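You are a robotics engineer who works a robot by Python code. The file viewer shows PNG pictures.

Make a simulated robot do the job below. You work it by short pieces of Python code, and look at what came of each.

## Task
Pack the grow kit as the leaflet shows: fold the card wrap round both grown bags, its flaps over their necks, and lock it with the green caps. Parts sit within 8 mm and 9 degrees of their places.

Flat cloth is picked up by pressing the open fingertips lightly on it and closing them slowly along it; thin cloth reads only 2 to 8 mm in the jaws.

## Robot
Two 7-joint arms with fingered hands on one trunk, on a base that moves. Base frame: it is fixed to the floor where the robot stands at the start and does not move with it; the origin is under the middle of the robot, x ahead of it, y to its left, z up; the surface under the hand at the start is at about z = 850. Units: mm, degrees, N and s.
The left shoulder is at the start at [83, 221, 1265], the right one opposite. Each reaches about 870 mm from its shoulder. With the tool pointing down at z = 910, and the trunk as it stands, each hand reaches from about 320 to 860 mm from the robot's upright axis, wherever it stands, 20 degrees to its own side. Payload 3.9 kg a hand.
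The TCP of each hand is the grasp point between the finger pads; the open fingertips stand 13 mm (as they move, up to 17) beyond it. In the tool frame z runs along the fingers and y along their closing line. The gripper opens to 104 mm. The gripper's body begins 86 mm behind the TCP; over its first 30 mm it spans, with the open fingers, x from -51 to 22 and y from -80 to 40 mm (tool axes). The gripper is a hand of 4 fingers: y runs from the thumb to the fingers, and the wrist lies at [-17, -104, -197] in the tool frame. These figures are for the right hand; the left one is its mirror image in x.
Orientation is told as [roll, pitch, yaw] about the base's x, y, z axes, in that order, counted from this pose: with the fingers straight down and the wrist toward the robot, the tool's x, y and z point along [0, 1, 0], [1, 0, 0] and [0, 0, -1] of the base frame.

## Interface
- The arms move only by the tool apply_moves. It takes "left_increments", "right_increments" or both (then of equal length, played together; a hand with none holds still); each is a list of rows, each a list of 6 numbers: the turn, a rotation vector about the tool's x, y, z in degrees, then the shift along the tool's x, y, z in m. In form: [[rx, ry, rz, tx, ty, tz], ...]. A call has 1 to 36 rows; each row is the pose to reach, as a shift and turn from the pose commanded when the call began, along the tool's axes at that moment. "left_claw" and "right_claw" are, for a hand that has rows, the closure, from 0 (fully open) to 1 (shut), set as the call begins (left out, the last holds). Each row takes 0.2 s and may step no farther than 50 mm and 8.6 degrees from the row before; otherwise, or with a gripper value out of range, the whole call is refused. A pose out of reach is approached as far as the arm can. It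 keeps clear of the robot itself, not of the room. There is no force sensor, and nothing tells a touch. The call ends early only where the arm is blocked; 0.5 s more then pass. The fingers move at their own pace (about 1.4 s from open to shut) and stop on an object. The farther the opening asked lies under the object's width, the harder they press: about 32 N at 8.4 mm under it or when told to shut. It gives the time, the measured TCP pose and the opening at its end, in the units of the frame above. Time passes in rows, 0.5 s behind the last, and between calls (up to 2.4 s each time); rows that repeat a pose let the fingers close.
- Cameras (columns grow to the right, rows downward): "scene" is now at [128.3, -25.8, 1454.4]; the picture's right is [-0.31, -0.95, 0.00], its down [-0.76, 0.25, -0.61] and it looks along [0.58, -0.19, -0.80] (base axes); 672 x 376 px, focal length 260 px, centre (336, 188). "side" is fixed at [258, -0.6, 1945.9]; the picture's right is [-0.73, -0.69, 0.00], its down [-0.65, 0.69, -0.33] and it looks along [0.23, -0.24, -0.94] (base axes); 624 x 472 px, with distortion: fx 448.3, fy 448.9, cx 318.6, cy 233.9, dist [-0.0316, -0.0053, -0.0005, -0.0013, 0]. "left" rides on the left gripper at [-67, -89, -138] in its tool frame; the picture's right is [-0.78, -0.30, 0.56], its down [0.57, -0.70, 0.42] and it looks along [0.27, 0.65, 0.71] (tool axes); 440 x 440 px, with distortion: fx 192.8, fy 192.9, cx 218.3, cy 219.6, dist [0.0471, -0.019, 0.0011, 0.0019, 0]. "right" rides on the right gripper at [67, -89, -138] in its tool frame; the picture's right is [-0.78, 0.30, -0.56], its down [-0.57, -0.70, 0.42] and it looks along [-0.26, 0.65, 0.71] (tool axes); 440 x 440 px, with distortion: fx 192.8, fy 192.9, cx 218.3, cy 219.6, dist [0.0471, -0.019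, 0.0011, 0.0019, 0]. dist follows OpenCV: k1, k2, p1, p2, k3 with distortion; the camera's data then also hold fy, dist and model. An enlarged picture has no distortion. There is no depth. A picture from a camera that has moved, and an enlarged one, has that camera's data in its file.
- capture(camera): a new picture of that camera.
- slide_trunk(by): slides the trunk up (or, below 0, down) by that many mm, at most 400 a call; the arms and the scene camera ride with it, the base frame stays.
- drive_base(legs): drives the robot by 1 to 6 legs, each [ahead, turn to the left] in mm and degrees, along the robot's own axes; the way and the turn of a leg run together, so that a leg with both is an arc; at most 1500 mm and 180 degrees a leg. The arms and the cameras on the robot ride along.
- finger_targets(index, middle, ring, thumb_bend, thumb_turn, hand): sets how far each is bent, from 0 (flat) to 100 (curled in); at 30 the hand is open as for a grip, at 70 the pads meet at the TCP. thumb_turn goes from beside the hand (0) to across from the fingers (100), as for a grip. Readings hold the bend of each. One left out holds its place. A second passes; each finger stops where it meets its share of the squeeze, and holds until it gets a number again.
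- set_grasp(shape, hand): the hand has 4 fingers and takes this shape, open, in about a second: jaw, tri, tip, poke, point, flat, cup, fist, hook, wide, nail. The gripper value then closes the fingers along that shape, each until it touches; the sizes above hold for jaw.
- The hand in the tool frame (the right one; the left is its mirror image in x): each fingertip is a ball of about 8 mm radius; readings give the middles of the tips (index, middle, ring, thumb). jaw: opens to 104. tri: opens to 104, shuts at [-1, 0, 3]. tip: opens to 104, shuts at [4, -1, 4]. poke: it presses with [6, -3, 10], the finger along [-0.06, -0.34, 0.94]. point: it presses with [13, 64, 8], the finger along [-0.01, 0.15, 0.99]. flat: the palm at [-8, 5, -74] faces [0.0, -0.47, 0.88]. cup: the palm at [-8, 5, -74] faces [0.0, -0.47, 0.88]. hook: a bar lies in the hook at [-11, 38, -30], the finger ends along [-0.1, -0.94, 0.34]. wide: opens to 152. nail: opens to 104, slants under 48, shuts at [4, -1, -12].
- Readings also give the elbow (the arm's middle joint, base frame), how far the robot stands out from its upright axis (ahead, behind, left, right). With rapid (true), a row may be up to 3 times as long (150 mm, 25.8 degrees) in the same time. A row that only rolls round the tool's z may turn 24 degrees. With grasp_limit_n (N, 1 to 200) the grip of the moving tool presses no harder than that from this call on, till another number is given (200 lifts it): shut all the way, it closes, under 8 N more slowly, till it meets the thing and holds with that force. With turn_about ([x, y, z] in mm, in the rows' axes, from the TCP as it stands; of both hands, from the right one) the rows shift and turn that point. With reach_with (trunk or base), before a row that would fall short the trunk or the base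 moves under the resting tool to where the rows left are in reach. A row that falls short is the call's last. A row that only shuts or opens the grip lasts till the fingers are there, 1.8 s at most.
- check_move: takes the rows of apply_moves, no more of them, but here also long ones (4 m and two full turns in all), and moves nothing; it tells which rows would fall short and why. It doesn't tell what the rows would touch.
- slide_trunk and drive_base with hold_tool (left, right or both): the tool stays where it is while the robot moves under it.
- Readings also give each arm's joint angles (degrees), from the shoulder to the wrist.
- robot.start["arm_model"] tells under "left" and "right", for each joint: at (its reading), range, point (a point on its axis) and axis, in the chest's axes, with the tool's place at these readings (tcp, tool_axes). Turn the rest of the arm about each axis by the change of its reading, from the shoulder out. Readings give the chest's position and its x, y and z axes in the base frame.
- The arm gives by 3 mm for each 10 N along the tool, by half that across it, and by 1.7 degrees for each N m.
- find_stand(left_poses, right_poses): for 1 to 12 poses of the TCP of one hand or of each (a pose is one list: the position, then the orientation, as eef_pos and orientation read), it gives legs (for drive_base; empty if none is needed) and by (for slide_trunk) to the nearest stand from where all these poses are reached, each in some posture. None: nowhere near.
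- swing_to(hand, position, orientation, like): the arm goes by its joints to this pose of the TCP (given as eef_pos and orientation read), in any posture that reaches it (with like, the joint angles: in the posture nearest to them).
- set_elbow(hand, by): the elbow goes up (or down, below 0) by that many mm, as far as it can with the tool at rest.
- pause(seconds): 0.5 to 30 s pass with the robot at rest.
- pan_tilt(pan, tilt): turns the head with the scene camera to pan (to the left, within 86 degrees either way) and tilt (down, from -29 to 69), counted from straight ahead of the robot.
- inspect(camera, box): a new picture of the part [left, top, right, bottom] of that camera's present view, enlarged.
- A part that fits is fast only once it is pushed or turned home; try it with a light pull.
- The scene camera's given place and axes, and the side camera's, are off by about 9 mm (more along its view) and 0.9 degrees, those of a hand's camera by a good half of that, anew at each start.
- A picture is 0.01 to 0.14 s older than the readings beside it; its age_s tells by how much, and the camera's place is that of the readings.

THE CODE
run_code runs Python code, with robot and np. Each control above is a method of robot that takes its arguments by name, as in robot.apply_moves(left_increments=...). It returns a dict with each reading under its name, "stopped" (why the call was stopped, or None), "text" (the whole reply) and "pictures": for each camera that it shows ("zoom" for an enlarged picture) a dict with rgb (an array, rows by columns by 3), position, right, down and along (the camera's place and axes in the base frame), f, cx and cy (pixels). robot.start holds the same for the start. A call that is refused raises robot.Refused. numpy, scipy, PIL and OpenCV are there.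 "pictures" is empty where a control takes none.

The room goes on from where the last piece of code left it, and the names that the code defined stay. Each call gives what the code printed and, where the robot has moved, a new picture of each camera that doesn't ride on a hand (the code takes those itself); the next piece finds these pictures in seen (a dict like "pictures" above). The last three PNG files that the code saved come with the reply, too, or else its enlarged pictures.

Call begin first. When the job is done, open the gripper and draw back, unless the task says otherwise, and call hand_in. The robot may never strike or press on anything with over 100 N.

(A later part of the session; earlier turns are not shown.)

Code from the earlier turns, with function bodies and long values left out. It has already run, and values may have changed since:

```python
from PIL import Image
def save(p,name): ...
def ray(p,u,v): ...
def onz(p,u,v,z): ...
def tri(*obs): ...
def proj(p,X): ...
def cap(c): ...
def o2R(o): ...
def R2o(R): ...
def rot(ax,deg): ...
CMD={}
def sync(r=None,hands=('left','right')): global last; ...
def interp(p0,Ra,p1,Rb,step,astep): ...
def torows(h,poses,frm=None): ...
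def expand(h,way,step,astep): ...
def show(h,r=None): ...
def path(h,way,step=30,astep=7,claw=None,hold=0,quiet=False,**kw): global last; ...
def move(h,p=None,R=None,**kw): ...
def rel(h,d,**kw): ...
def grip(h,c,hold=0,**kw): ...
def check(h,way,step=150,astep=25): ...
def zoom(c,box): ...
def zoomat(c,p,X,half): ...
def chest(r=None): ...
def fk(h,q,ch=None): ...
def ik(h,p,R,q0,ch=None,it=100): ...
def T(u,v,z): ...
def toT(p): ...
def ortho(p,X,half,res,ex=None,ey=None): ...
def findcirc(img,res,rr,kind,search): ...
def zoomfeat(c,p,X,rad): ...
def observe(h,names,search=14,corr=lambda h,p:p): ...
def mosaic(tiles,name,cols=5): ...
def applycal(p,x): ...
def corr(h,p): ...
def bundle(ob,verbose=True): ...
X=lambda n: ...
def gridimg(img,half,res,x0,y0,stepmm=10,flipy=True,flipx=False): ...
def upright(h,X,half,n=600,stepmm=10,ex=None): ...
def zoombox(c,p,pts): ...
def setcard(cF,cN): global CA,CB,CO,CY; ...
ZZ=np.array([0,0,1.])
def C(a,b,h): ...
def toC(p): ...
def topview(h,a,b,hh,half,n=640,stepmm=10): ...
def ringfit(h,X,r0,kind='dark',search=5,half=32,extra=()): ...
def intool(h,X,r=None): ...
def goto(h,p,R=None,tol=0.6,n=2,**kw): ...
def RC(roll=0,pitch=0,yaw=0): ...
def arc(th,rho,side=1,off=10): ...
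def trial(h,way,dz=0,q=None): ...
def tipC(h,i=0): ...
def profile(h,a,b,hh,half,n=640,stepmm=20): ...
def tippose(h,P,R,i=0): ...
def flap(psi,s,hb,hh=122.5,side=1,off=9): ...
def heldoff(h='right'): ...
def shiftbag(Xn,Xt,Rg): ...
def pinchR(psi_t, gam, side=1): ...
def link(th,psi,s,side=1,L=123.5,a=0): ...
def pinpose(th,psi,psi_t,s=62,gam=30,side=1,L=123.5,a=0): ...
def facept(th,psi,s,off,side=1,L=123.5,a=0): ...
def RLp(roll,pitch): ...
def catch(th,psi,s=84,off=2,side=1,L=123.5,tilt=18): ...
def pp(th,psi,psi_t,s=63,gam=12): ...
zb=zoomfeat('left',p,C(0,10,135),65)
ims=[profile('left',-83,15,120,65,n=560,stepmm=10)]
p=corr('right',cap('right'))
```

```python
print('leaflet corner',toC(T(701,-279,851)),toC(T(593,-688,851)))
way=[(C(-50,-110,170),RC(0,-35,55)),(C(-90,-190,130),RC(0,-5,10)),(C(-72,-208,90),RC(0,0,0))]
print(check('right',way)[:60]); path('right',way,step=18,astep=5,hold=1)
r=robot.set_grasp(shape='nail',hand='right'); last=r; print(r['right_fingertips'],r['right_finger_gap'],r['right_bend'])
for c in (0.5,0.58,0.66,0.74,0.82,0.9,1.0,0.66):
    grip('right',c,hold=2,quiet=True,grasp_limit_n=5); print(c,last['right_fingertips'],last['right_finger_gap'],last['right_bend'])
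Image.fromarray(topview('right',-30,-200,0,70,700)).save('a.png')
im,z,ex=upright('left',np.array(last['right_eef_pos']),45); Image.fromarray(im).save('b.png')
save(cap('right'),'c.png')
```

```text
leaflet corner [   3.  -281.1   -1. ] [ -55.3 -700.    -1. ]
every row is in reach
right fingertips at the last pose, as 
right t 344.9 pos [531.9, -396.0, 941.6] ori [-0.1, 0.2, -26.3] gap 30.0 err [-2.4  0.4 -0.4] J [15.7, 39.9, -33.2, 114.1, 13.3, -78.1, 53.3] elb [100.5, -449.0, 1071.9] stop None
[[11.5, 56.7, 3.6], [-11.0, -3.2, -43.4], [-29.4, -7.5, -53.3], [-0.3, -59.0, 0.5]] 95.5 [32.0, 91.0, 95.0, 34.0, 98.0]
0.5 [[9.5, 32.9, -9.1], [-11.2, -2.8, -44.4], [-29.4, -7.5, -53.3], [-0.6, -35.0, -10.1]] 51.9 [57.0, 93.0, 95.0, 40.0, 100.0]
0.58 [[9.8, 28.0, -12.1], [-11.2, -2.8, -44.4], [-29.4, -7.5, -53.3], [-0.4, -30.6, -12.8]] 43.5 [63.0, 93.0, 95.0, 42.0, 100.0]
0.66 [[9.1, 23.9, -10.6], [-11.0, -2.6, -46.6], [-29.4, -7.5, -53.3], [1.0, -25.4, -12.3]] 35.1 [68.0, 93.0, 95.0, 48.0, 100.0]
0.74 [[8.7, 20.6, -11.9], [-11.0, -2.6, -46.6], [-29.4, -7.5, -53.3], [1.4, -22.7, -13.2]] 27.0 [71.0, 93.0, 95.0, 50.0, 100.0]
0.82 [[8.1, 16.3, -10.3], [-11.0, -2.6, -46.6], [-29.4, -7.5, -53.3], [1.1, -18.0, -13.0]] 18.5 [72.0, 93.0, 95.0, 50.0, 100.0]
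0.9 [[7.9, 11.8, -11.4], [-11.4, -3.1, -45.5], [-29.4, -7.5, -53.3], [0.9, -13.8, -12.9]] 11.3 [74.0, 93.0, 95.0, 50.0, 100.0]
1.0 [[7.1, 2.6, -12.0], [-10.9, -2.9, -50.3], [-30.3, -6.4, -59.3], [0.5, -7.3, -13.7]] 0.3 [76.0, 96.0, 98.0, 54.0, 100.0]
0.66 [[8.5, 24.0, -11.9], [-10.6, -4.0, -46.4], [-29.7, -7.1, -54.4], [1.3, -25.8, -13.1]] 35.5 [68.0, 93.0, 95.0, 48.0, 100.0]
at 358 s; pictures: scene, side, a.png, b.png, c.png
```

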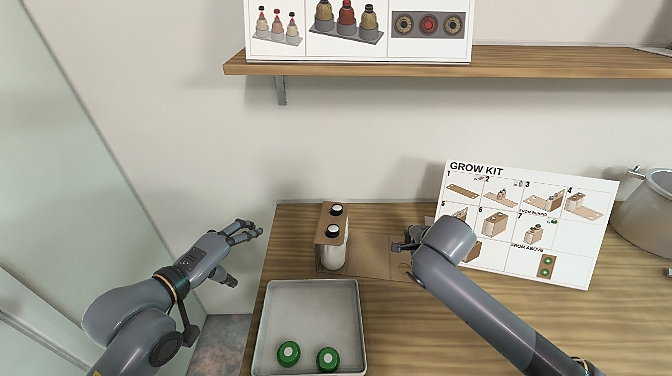

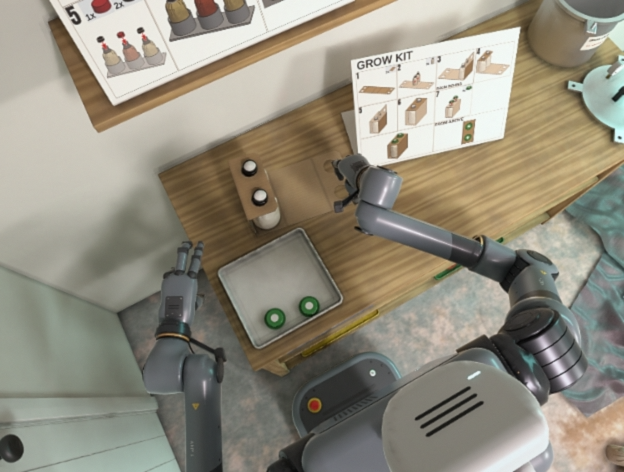

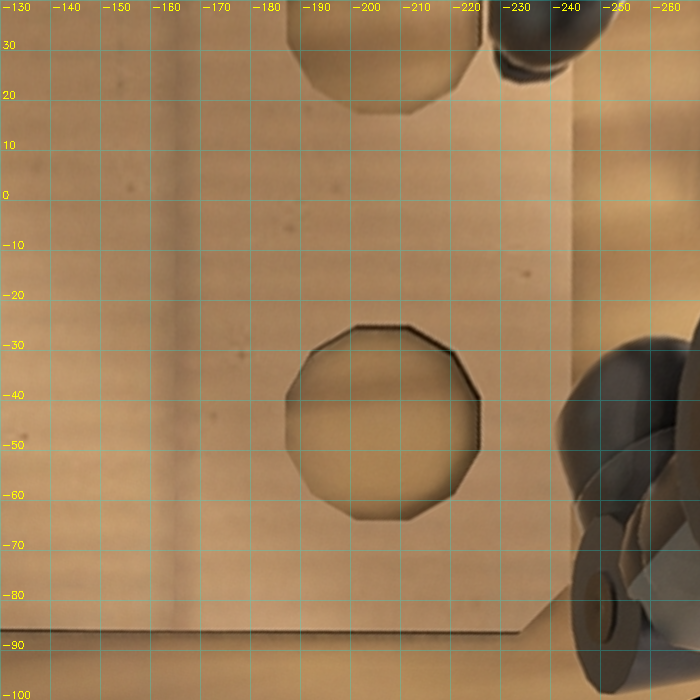

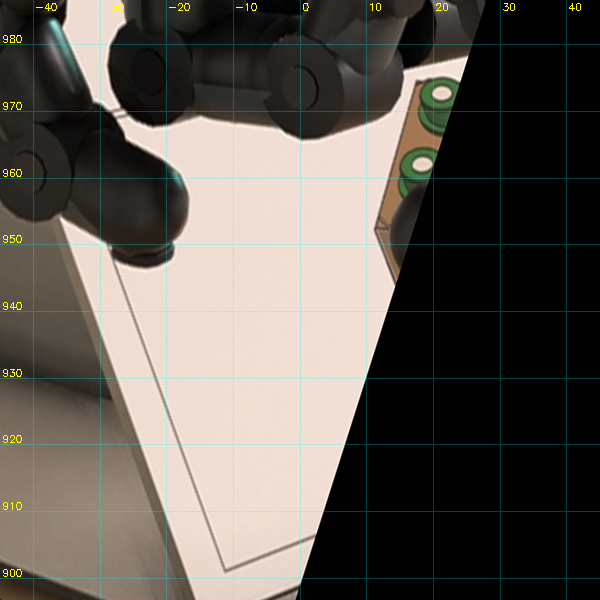

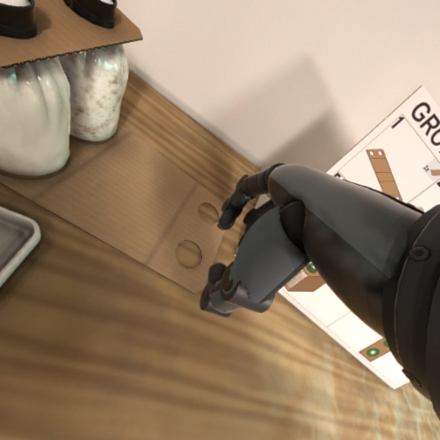

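```python
move('left',C(-185,130,170),RC(0,-30,-50),step=20,hold=1)
def relmeas(h,Xo):
    # place of a seen point in the commanded frame (free of the noise of the reading)
    return CMD[h][0]+CMD[h][1]@intool(h,Xo)
Xo,im,z=ringfit('right',C(-44,-207,0),19.3,kind='line',search=6); Xr=relmeas('right',Xo); print(toC(Xr))
hc=toC(Xr)
move('right',C(hc[0]-31+0.8,hc[1]-8,12),RC(0,0,0),step=10,hold=2); print([tipC('right',i) for i in (0,3)])
Image.fromarray(topview('right',-65,-207,0,50,700)).save('a.png')
im,z,ex=upright('left',C(hc[0]-31,hc[1],10),45); Image.fromarray(im).save('b.png')
p=corr('right',cap('right')); save(zoomfeat('right',p,C(hc[0]-31,hc[1],5),50),'c.png')
```

```text
left t 359.6 pos [582.6, -41.5, 1023.1] ori [-0.1, -29.9, -76.1] gap 105.0 err [0.7 1.7 1.1] J [0.0, 67.7, -15.5, 129.6, 92.0, -29.9, -31.4] elb [316.0, 406.9, 1166.7] stop None
ring [ 559.7 -407.1  852. ] C [ -44.4 -206.5    0. ] r 18.7 s 4.9
[ -42.6 -205.4    0.2]
right t 362.3 pos [530.4, -400.4, 865.3] ori [-0.1, 0.1, -26.3] gap 35.5 err [-0.8  0.4  1.3] J [11.9, 37.4, -36.7, 104.9, 7.4, -67.0, 54.6] elb [88.7, -431.8, 1052.9] stop None
[array([ -49.7, -204.9,   25.1]), array([ -99.5, -212. ,   26.4])]
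at 362 s; pictures: scene, side, a.png, b.png, c.png
```

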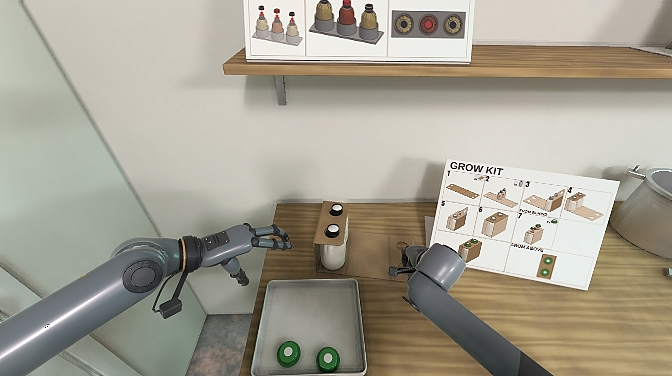

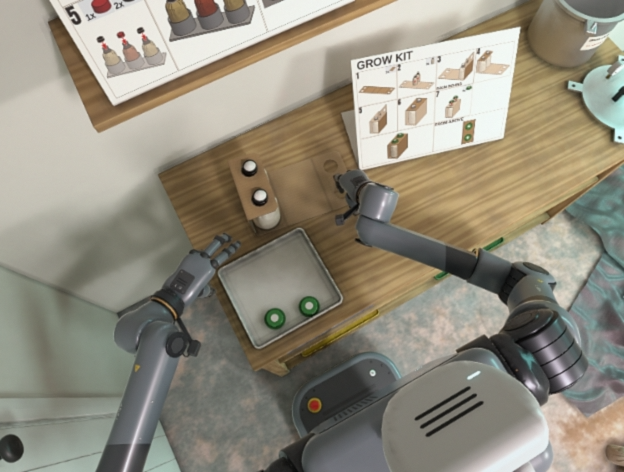

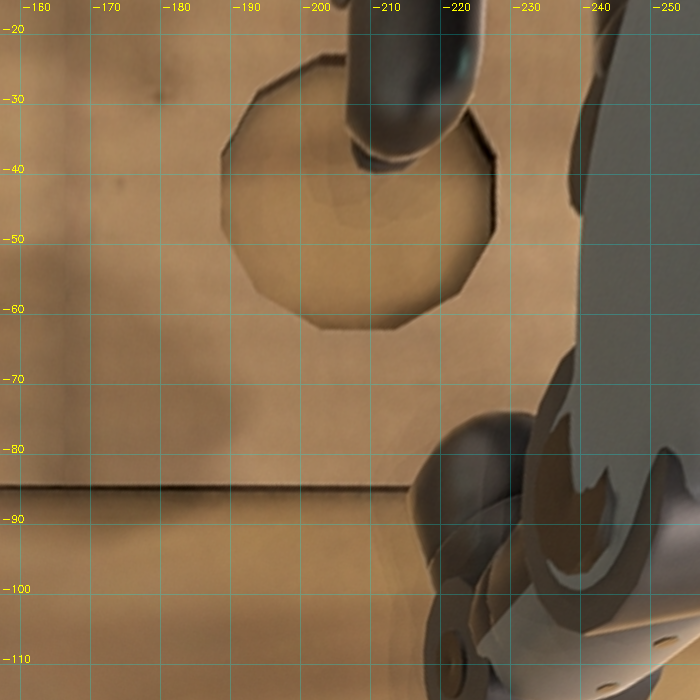

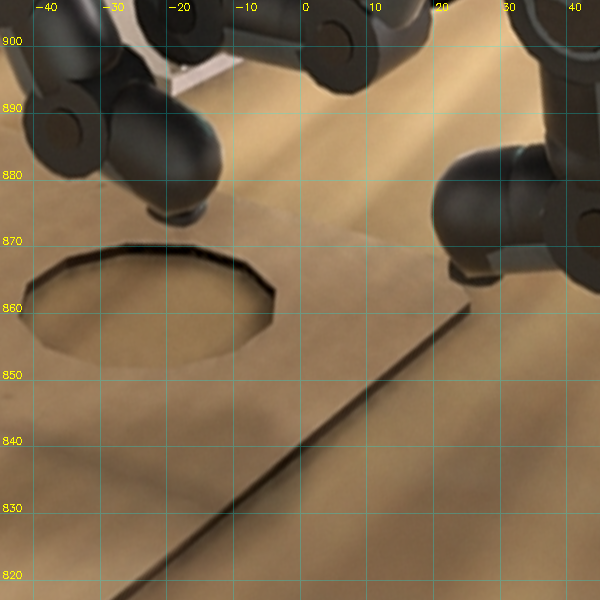

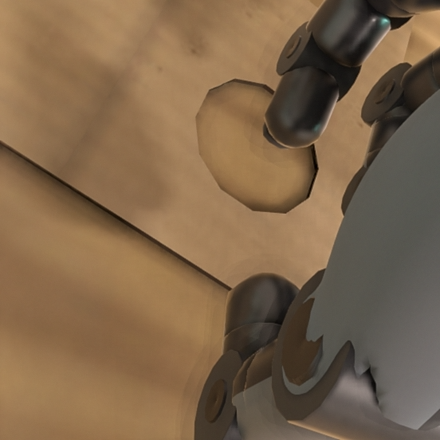

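```python
rel('right',1.0*CA-2.5*CB+[0,0,-13],step=4,hold=2); print([tipC('right',i) for i in (0,3)],last['right_fingertips'])
ims=[upright('left',C(-73,-208,5),40,n=520)[0]]
rel('right',[0,0,-3],step=1.5,hold=2); print([tipC('right',i) for i in (0,3)],last['right_fingertips'])
ims.append(upright('left',C(-73,-208,5),40,n=520)[0])
rel('right',[0,0,-2],step=1.5,hold=2); print([tipC('right',i) for i in (0,3)],last['right_fingertips'])
ims.append(upright('left',C(-73,-208,5),40,n=520)[0]); mosaic(ims,'b.png',3)
Image.fromarray(topview('right',-65,-207,0,50,700)).save('a.png')
```

```text
right t 363.6 pos [530.1, -404.8, 852.4] ori [-0.1, 0.1, -26.3] gap 35.5 err [-0.9 -1.3  1.4] J [11.6, 36.9, -37.1, 102.8, 6.7, -65.0, 54.7] elb [87.6, -429.7, 1054.5] stop None
[array([ -48. , -209. ,   12.2]), array([ -97.8, -216. ,   13.5])] [[8.5, 24.0, -11.9], [-10.6, -4.0, -46.4], [-29.7, -7.1, -54.4], [1.3, -25.8, -13.1]]
right t 364.5 pos [530.7, -404.2, 849.9] ori [-0.1, 0.1, -26.3] gap 35.5 err [-0.3 -0.7  1.9] J [11.6, 36.7, -37.2, 102.3, 6.5, -64.6, 54.8] elb [86.6, -429.4, 1052.6] stop None
[array([ -47.7, -208.1,    9.7]), array([ -97.5, -215.2,   11. ])] [[8.5, 24.0, -11.9], [-10.6, -4.0, -46.4], [-29.7, -7.1, -54.4], [1.3, -25.8, -13.1]]
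right t 365.4 pos [529.6, -404.6, 847.2] ori [-0.1, 0.1, -26.3] gap 35.5 err [-1.4 -1.1  1.2] J [11.6, 36.6, -37.3, 102.0, 6.3, -64.3, 54.8] elb [86.6, -429.4, 1052.6] stop None
[array([ -48.5, -209. ,    7. ]), array([ -98.3, -216.1,    8.3])] [[8.5, 24.0, -11.9], [-10.6, -4.0, -46.4], [-29.7, -7.1, -54.4], [1.3, -25.8, -13.1]]
at 365 s; pictures: scene, side, b.png, a.png
```

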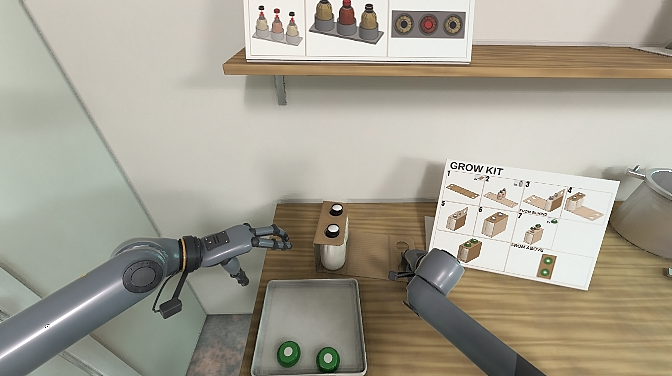

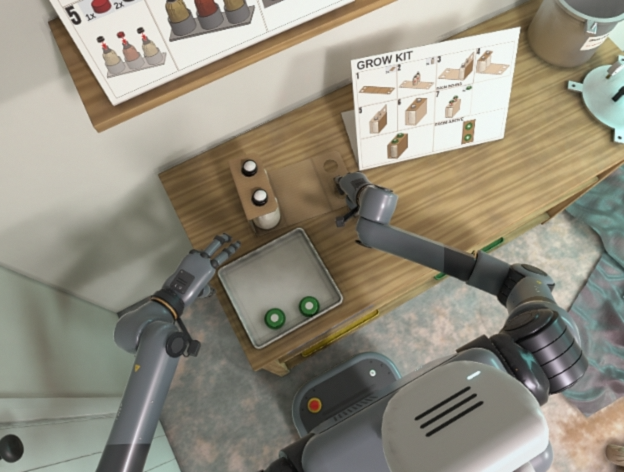

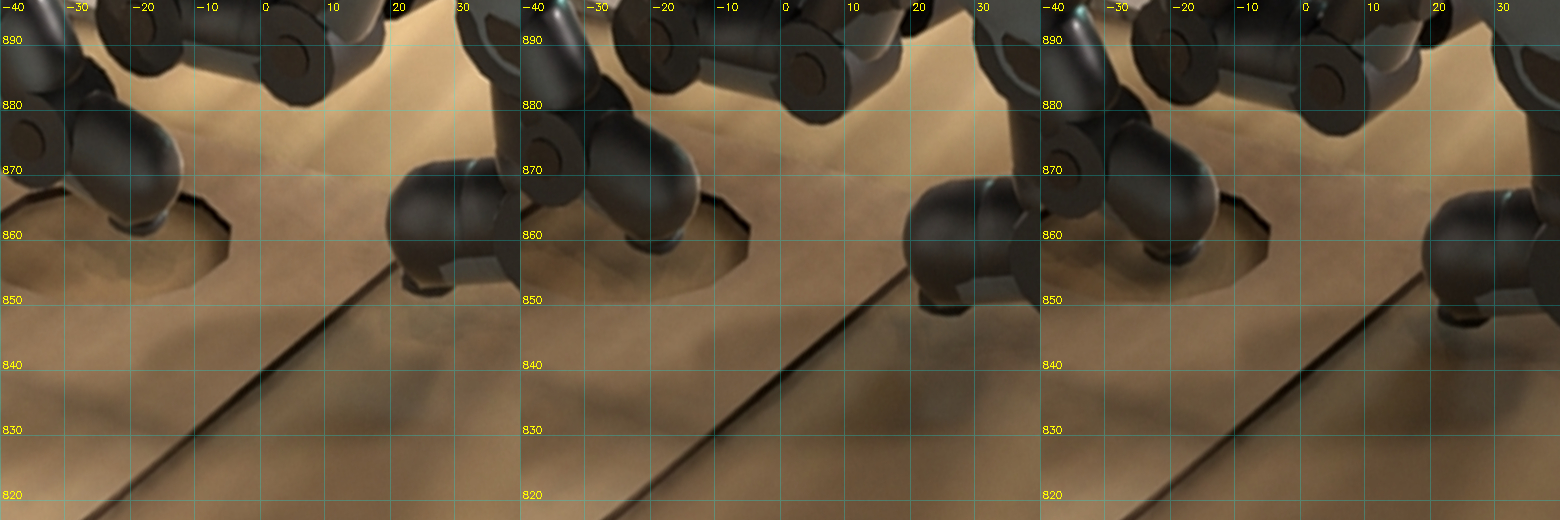

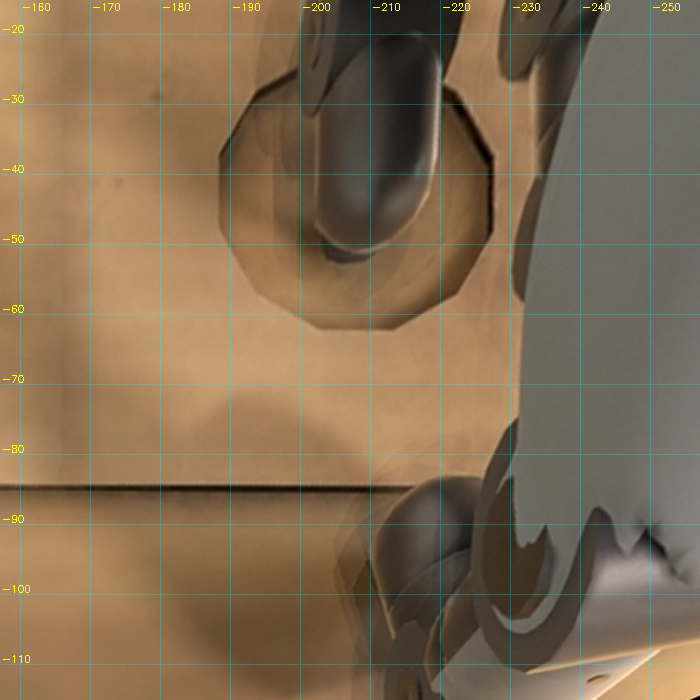

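```python
ims=[ims[-1]]
for k in range(2):
    rel('right',[0,0,-1.5],step=1.5,hold=2); print([tipC('right',i) for i in (0,3)],last['right_fingertips'])
    ims.append(upright('left',C(-73,-208,5),40,n=520)[0])
mosaic(ims,'b.png',3)
```

```text
right t 366.1 pos [529.6, -404.4, 846.8] ori [-0.1, 0.1, -26.3] gap 35.5 err [-1.4 -0.9  2.3] J [11.6, 36.5, -37.4, 101.7, 6.2, -64.1, 54.9] elb [86.2, -429.1, 1051.1] stop None
[array([ -48.6, -208.8,    6.6]), array([ -98.4, -215.9,    7.9])] [[8.5, 24.0, -11.9], [-10.6, -4.0, -46.4], [-29.7, -7.1, -54.4], [1.3, -25.8, -13.1]]
right t 367.1 pos [529.3, -404.1, 846.6] ori [0.0, 0.0, -26.3] gap 34.9 err [-1.7 -0.6  3.6] J [11.5, 36.4, -37.4, 101.7, 6.0, -63.9, 55.0] elb [86.2, -429.1, 1051.1] stop None
[array([ -49. , -208.7,    6.5]), array([ -98.8, -215.8,    7.7])] [[8.5, 24.0, -11.9], [-10.6, -4.0, -46.4], [-29.7, -7.1, -54.4], [1.3, -25.8, -13.1]]
at 367 s; pictures: scene, side, b.png
```

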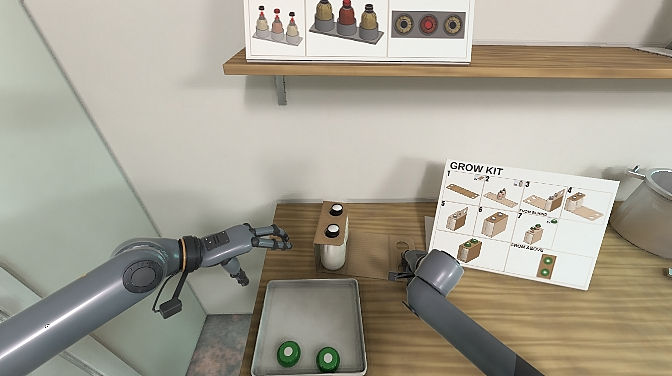

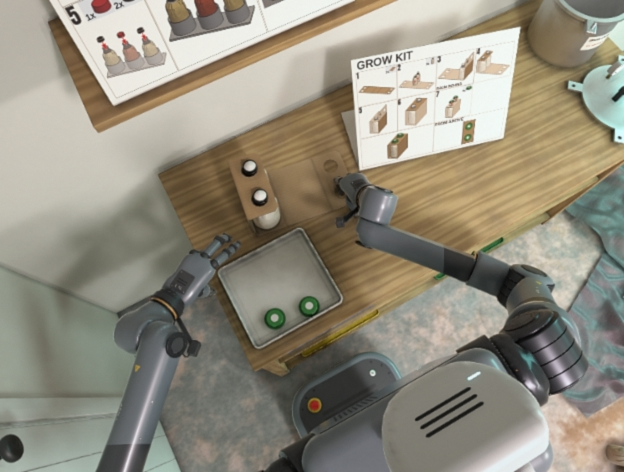

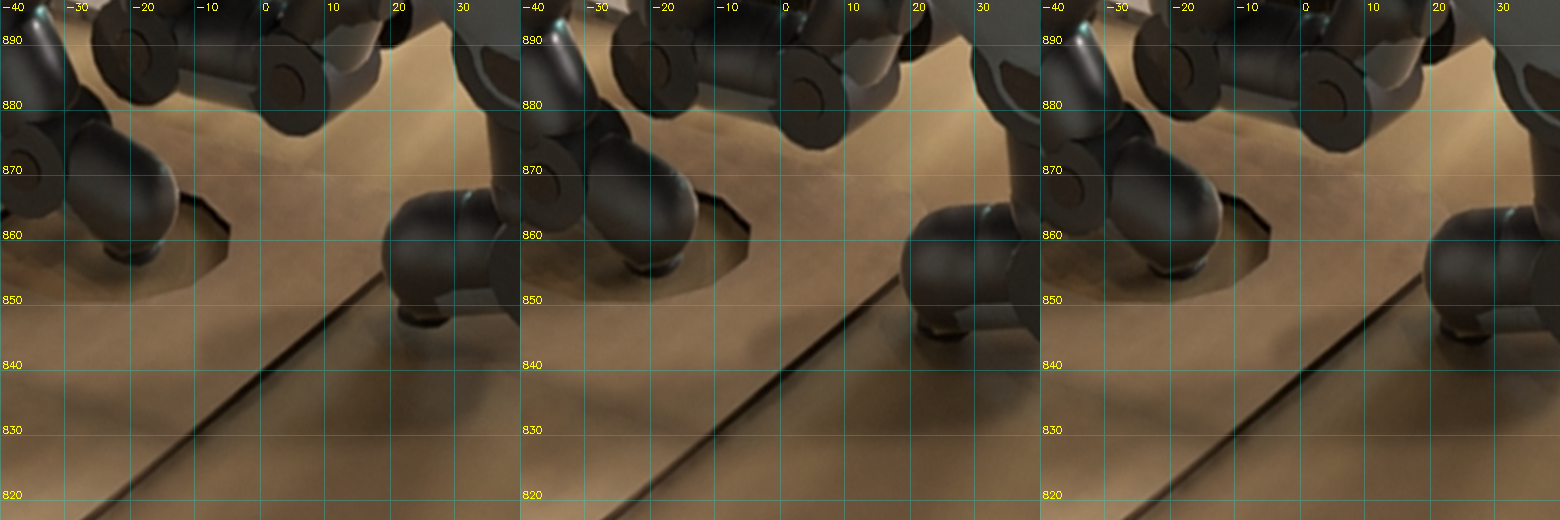

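```python
grip('right',1.0,grasp_limit_n=5,hold=3); print([tipC('right',i) for i in (0,3)],last['right_fingertips'])
ims=[upright('left',C(-73,-208,10),40,n=520)[0]]
p=corr('right',cap('right')); za=zoomfeat('right',p,C(-73,-208,5),45)
rel('right',[0,0,16]+0.5*CB,step=8,hold=2); print([tipC('right',i) for i in (0,3)],last['right_fingertips'])
ims.append(upright('left',C(-73,-208,10),40,n=520)[0]); mosaic(ims,'b.png',2)
p=corr('right',cap('right')); mosaic([za['rgb'],zoomfeat('right',p,C(-73,-208,15),45)['rgb']],'a.png',2)
```

```text
right t 368.6 pos [529.6, -404.0, 846.5] ori [-0.1, 0.1, -26.3] gap 18.4 err [-1.4 -0.5  3.5] J [11.5, 36.4, -37.4, 101.6, 6.0, -64.0, 55.0] elb [86.2, -429.1, 1051.1] stop None
[array([ -58. , -208.5,    6.5]), array([ -91.2, -215.3,    7.2])] [[8.4, 14.8, -12.1], [-11.5, -3.4, -48.0], [-29.6, -7.0, -55.8], [1.6, -18.4, -12.7]]
right t 369.8 pos [529.9, -404.0, 859.9] ori [-0.2, 0.2, -26.4] gap 16.8 err [-1.3 -0.9  0.9] J [11.8, 37.0, -36.6, 104.0, 7.0, -66.5, 54.5] elb [86.9, -432.8, 1054.8] stop None
[array([ -57.4, -208.3,   18.3]), array([ -90.9, -215.1,   20.6])] [[8.5, 15.1, -10.5], [-10.3, -2.0, -54.5], [-30.2, -5.7, -61.4], [1.6, -18.4, -12.7]]
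at 370 s; pictures: scene, side, b.png, a.png
```

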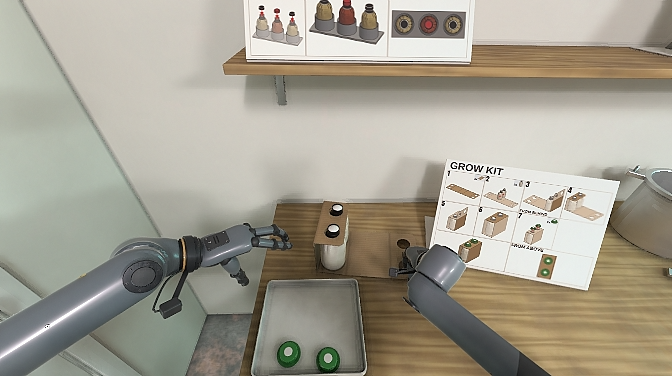

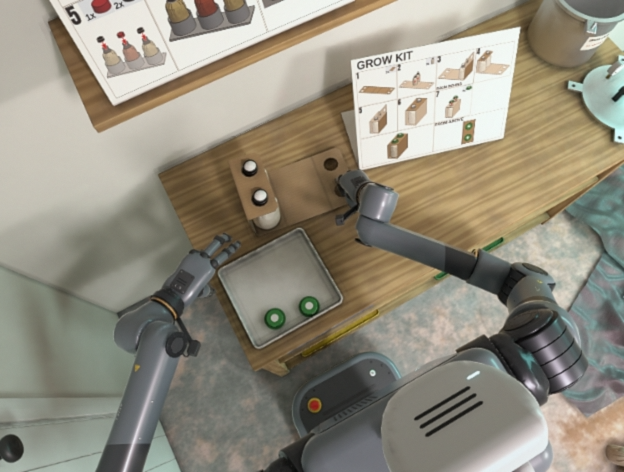

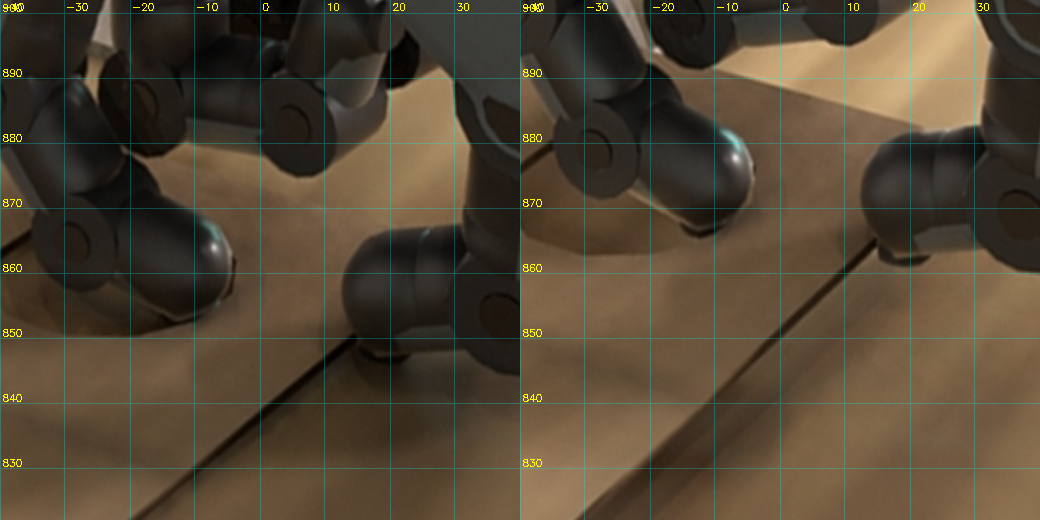

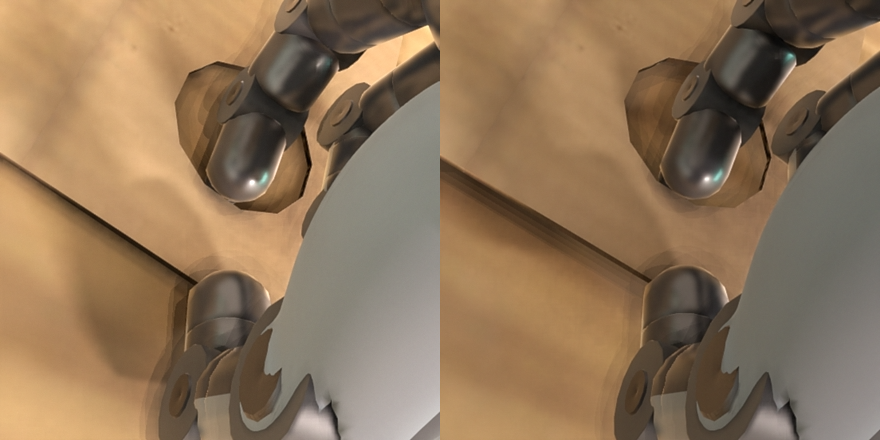

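```python
move('left',C(-195,200,170),RC(0,-35,-32),step=20,hold=1,quiet=True)
imb=profile('left',-83,-40,60,130,stepmm=10)
G0=(CMD['right'][0]-[0,0,13]-0.5*CB,CMD['right'][1].copy()); HR=C(0,-41,-1)
def swingR(th,shr=0.0):
    Q=rot(CA,-th); d=G0[0]-HR; d=d+CB*shr
    return (HR+Q@d,Q@G0[1])
path('right',[swingR(t) for t in (8,14,20,25)],step=4,astep=2,hold=2); print([tipC('right',i) for i in (0,3)])
mosaic([imb,profile('left',-83,-40,60,130,stepmm=10)],'a.png',2)
Image.fromarray(profile('scene',-83,-80,70,160)).save('b.png')
```

```text
right t 375.5 pos [536.3, -391.4, 922.1] ori [-25.4, -0.3, -26.4] gap 16.4 err [-1.  -0.7  1.7] J [25.7, 32.8, -47.8, 102.4, -3.3, -93.1, 50.2] elb [159.4, -426.7, 1066.9] stop None
[array([ -58.4, -190.7,   76.7]), array([ -91.3, -197.6,   81.4])]
at 375 s; pictures: scene, side, a.png, b.png
```

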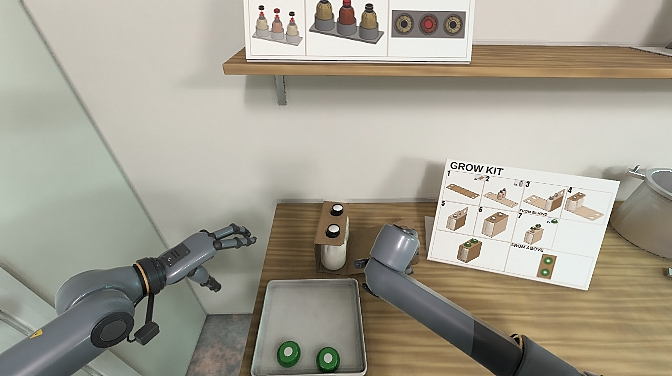

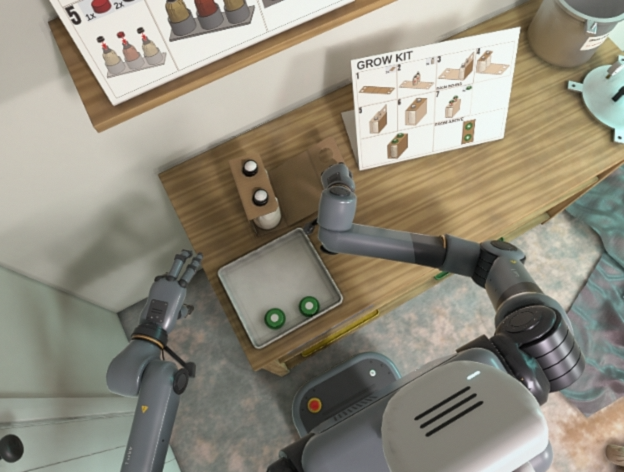

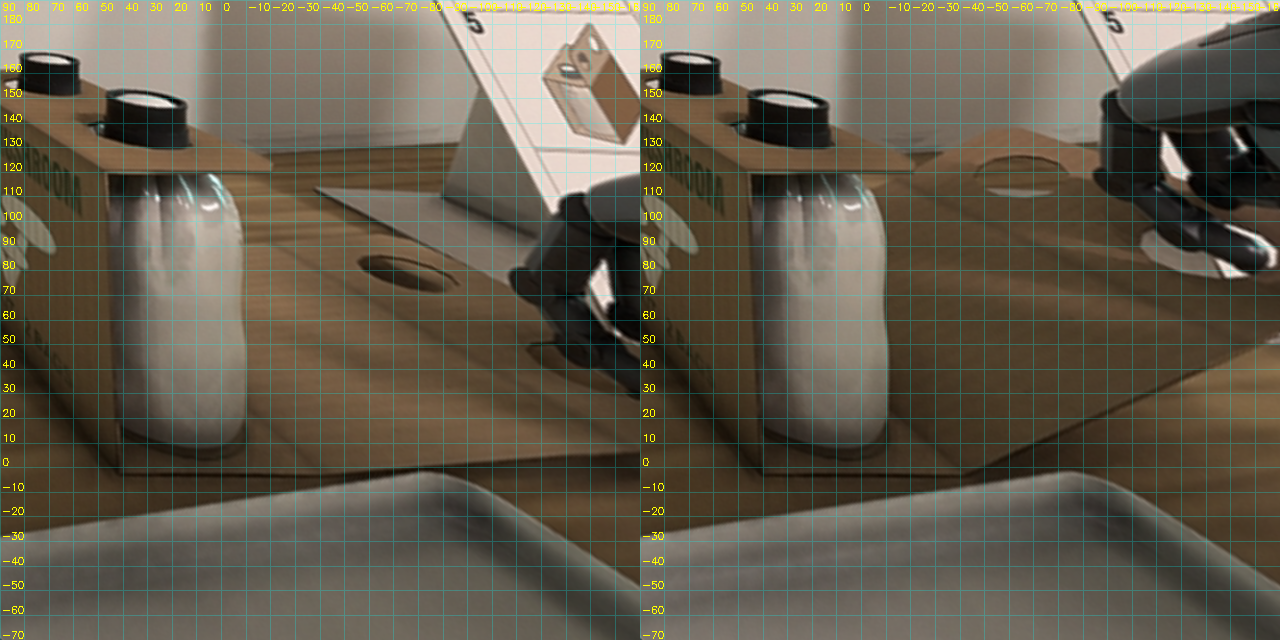

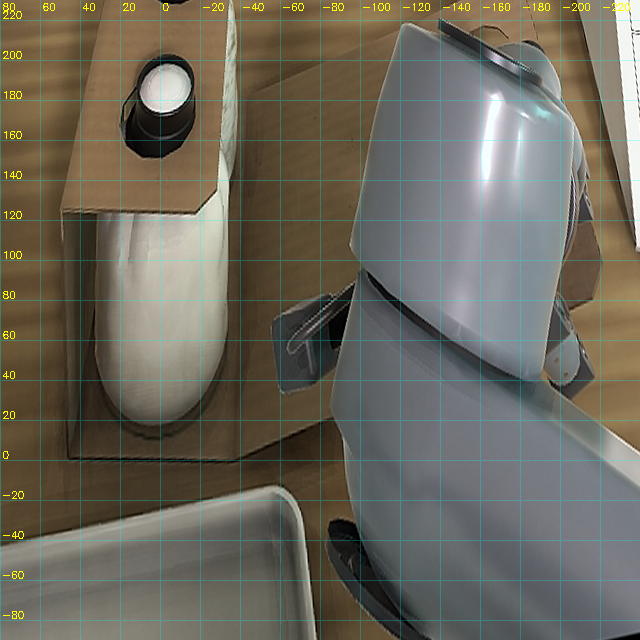

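```python
way=[swingR(t) for t in (31,37,43,50)]
txt=check('right',way); print(txt[:200])
if 'every row' in txt:
    path('right',way,step=4,astep=2,hold=3); print([tipC('right',i) for i in (0,3)])
Image.fromarray(profile('left',-83,-50,70,130,stepmm=10)).save('a.png')
```

```text
every row is in reach
right fingertips at the last pose, as now bent (base frame): [[575.0, -345.0, 984.0], [570.0, -319.0, 1027.0], [563.0, -323.0, 1046.0], [543.0, -334.0, 991.0]]
right t 380.4 pos [556.1, -350.9, 983.0] ori [-50.1, 0.1, -26.5] gap 16.3 err [-0.7 -0.   1.2] J [42.4, 22.3, -60.7, 89.1, -8.3, -113.5, 42.2] elb [248.0, -385.6, 1091.6] stop None
[array([ -58.4, -144. ,  131.9]), array([ -92. , -147.7,  137.9])]
at 380 s; pictures: scene, side, a.png
```

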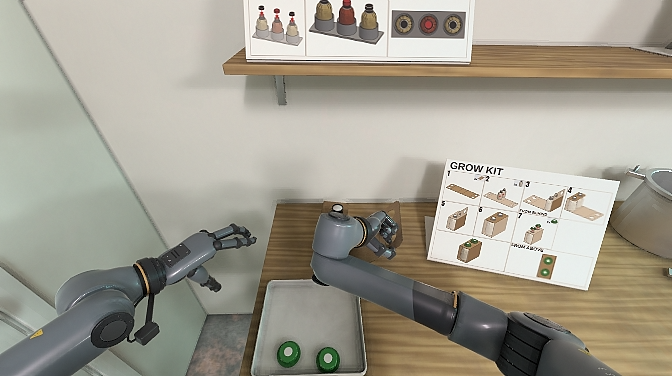

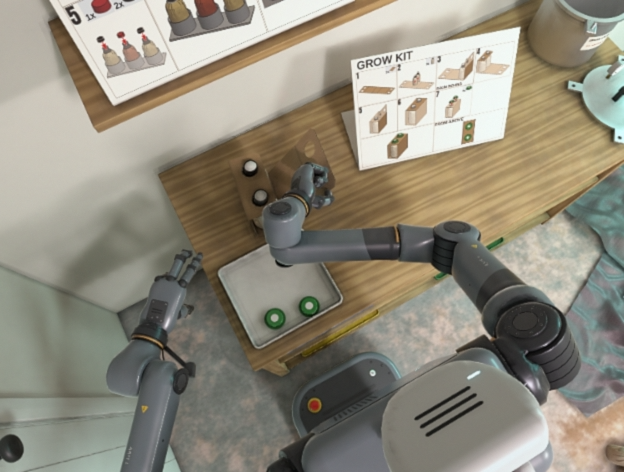

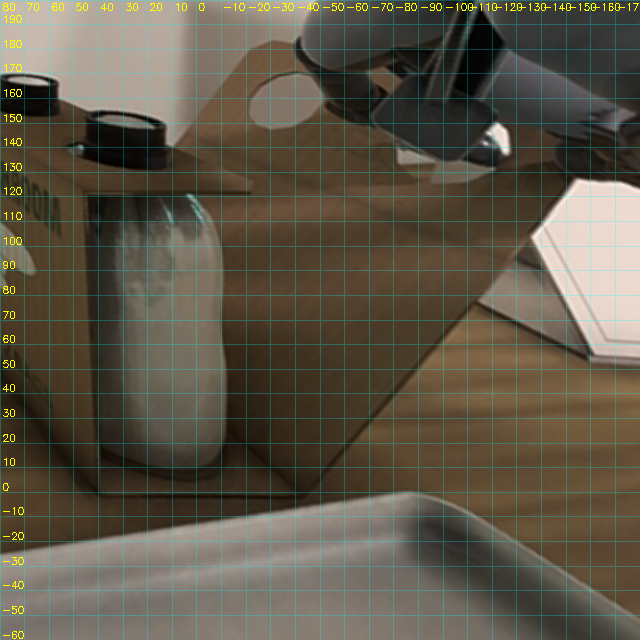

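```python
path('right',[swingR(t) for t in (43,37,31,25,21)],step=4,astep=2,hold=2)
grip('right',0.64,hold=2); print([tipC('right',i) for i in (0,3)])
p0,Rr=CMD['right']
move('right',p0-45*Rr[:,2],step=6,hold=2)
Image.fromarray(profile('left',-83,-100,60,140,stepmm=10)).save('a.png')
Image.fromarray(profile('right',-83,-150,40,110,stepmm=10)).save('b.png')
```

```text
right t 385.9 pos [534.7, -395.6, 910.3] ori [-21.2, -0.1, -26.3] gap 16.9 err [-0.6 -0.9  1.3] J [22.8, 33.7, -45.4, 103.3, -2.0, -88.8, 51.0] elb [144.7, -425.9, 1061.2] stop None
right t 387.5 pos [534.8, -395.7, 910.4] ori [-21.2, -0.1, -26.2] gap 36.4 err [-0.5 -1.   1.4] J [22.9, 33.7, -45.4, 103.3, -2.0, -88.8, 50.9] elb [144.7, -425.9, 1061.2] stop None
[array([ -46.6, -193.6,   65.3]), array([ -99. , -201.8,   70.5])]
right t 389.6 pos [541.1, -381.2, 953.1] ori [-21.2, -0.1, -26.2] gap 36.4 err [-1.3 -1.   2. ] J [26.4, 32.7, -44.6, 106.7, 0.2, -95.3, 49.4] elb [161.4, -425.7, 1072.3] stop None
at 390 s; pictures: scene, side, a.png, b.png
```

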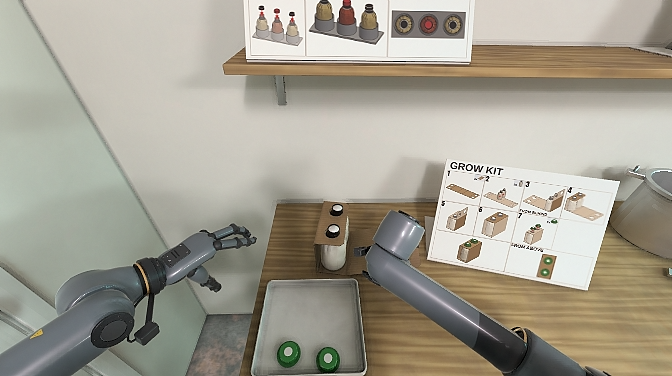

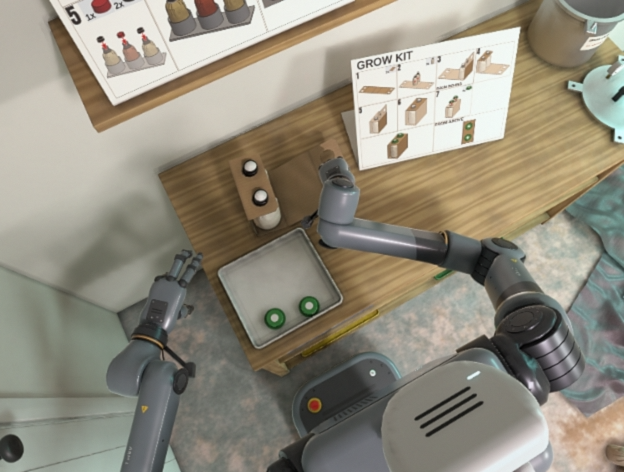

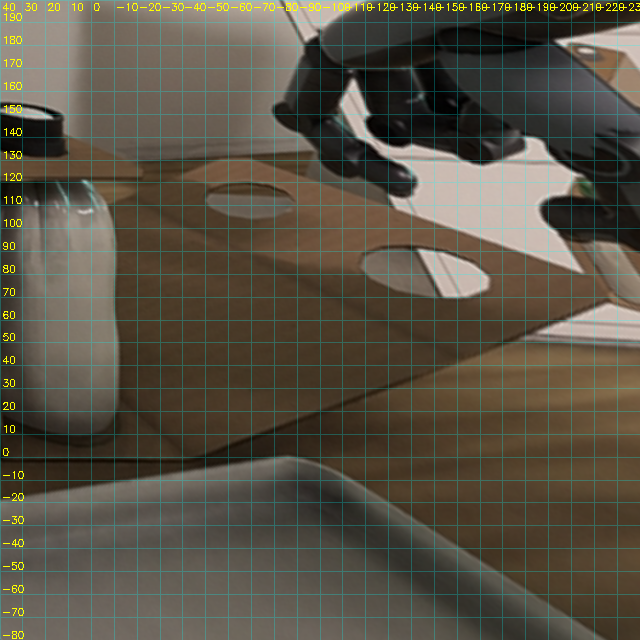

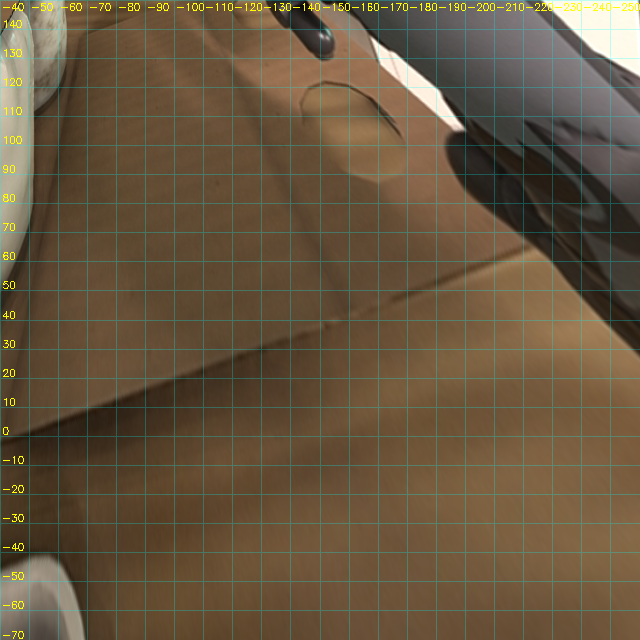

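```python
move('right',C(-110,-220,170),RC(0,-10,15),step=15,astep=5,quiet=True)
r=robot.set_grasp(shape='tri',hand='right'); last=r
def flipR(psi_t,gam,side=-1):
    t=np.radians(psi_t); d=side*CB*np.cos(t)+ZZ*np.sin(t); n=-(side*CB*np.sin(t)-ZZ*np.cos(t))
    g=np.radians(gam); z=-d*np.cos(g)+CA*np.sin(g)
    return np.array([np.cross(n,z),n,z]).T
TH=np.array([-0.4,-23.5,2.8]); LR=126.0
def thumbpose(th,psi,psi_t,s=62,off=9.5,gam=35):
    R=flipR(psi_t,gam); return (facept(th,psi,s,off,-1,LR,a=-1.5)-R@TH,R)
pa=thumbpose(20,21,52,s=105,off=17)
way=[(pa[0]+[0,0,70]-20*CA,pa[1]),pa]
fut=[thumbpose(20,21,52,off=16),thumbpose(35,39,60),thumbpose(50,54,68),thumbpose(70,74,80),thumbpose(88,92,90)]
trial('right',way+fut); txt=check('right',way+fut); print(txt[:200])
for p,R in way+fut: print('tcp',toC(p),'cam',toC(p+R@[67,-89,-138]),'wrist',toC(p+R@[-17,-104,-197]))
```

```text
q [ 34.  77. -68.  93.  25.  38.  15.] e 0.0 0.0 elbT [ 254. -487. 1229.] wristT [ 558. -416. 1072.]
 q [ 33.  65. -69.  76.  20.  44.  15.] e 0.0 0.0 elbT [ 278. -458. 1176.] wristT [ 578. -418. 1002.]
 q [ 32.  59. -66.  76.  17.  39.  14.] e 0.0 0.0 elbT [ 283. -444. 1154.] wristT [ 583. -378.  988.]
 q [ 37.  66. -67.  89.  11.  25.  21.] e 0.0 0.0 elbT [ 286. -460. 1192.] wristT [ 587. -340. 1064.]
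 q [ 48.  70. -75.  96.   3.  14.  33.] e 0.0 0.0 elbT [ 309. -459. 1230.] wristT [ 593. -291. 1122.]
 q [  79.   67. -102.   98.   -5.    3.   52.] e 0.0 0.0 elbT [ 365. -422. 1312.] wristT [ 604. -206. 1182.]
 q [ 102.   52. -124.   97.    9.   -3.   55.] e 0.0 0.0 elbT [ 408. -342. 1385.] wristT [ 614. -120. 1212.]
every row is in reach
right fingertips at the last pose, as now bent (base frame): [[693.0, -211.0, 1032.0], [710.0, -222.0, 1044.0], [665.0, -270.0, 1103.0], [648.0, -320.0, 1041.0]]
tcp [ -23.4 -246.3  149.9] cam [-157.5 -362.3  153.9] wrist [-122.5 -433.6  220.8]
tcp [  -3.4 -246.3   79.9] cam [-137.5 -362.3   83.9] wrist [-102.5 -433.6  150.8]
tcp [  -3.4 -205.8   65.5] cam [-137.5 -321.8   69.5] wrist [-102.5 -393.1  136.3]
tcp [  -3.4 -179.1  116.4] cam [-137.5 -293.4  136.6] wrist [-102.5 -354.7  212.6]
tcp [  -3.4 -145.1  150.8] cam [-137.5 -255.6  186.7] wrist [-102.5 -305.6  270.5]
tcp [ -3.4 -87.5 180.5] cam [-137.5 -188.1  238.5] wrist [-102.5 -219.7  331. ]
tcp [ -3.4 -29.2 189.3] cam [-137.5 -118.2  263.9] wrist [-102.5 -133.2  360.4]
at 393 s; pictures: scene, side
```

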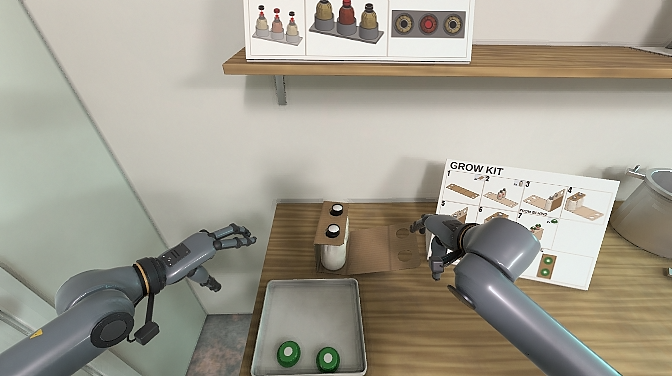

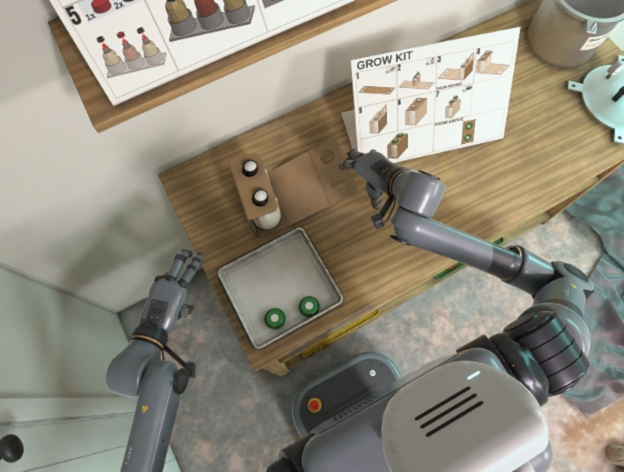

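```python
path('right',way[:1],claw=0.68,step=15,astep=5,quiet=True)
path('right',way[1:],step=10,hold=1); print([tipC('right',i) for i in (0,1,3)])
p=corr('right',cap('right')); za=zoomfeat('right',p,C(0,-230,70),70)
move('right',*thumbpose(20,21,52,off=16),step=5,hold=1); print([tipC('right',i) for i in (0,1,3)])
p=corr('right',cap('right')); mosaic([za['rgb'],zoomfeat('right',p,C(0,-220,65),70)['rgb']],'b.png',2)
Image.fromarray(profile('left',0,-200,70,80,stepmm=10)).save('a.png')
```

```text
right t 398.7 pos [577.6, -462.0, 933.7] ori [-35.0, -37.8, 63.6] gap 33.6 err [-1.3 -1.1  1.7] J [38.8, 67.6, -78.4, 79.0, 29.8, 43.8, 8.7] elb [117.6, -529.6, 1199.7] stop None
[array([  -9.3, -223.8,   89.6]), array([   6.7, -231. ,   98.8]), array([  -2.5, -265.7,   64.4])]
right t 400.9 pos [594.8, -425.4, 918.1] ori [-34.8, -37.7, 63.5] gap 33.6 err [-2.  -0.8  0.6] J [38.1, 63.0, -76.9, 79.4, 30.3, 39.2, 6.0] elb [130.1, -523.7, 1182.6] stop None
[array([ -10. , -183.4,   74. ]), array([   6.1, -190.5,   83.1]), array([  -3.2, -225.3,   48.8])]
at 401 s; pictures: scene, side, b.png, a.png
```

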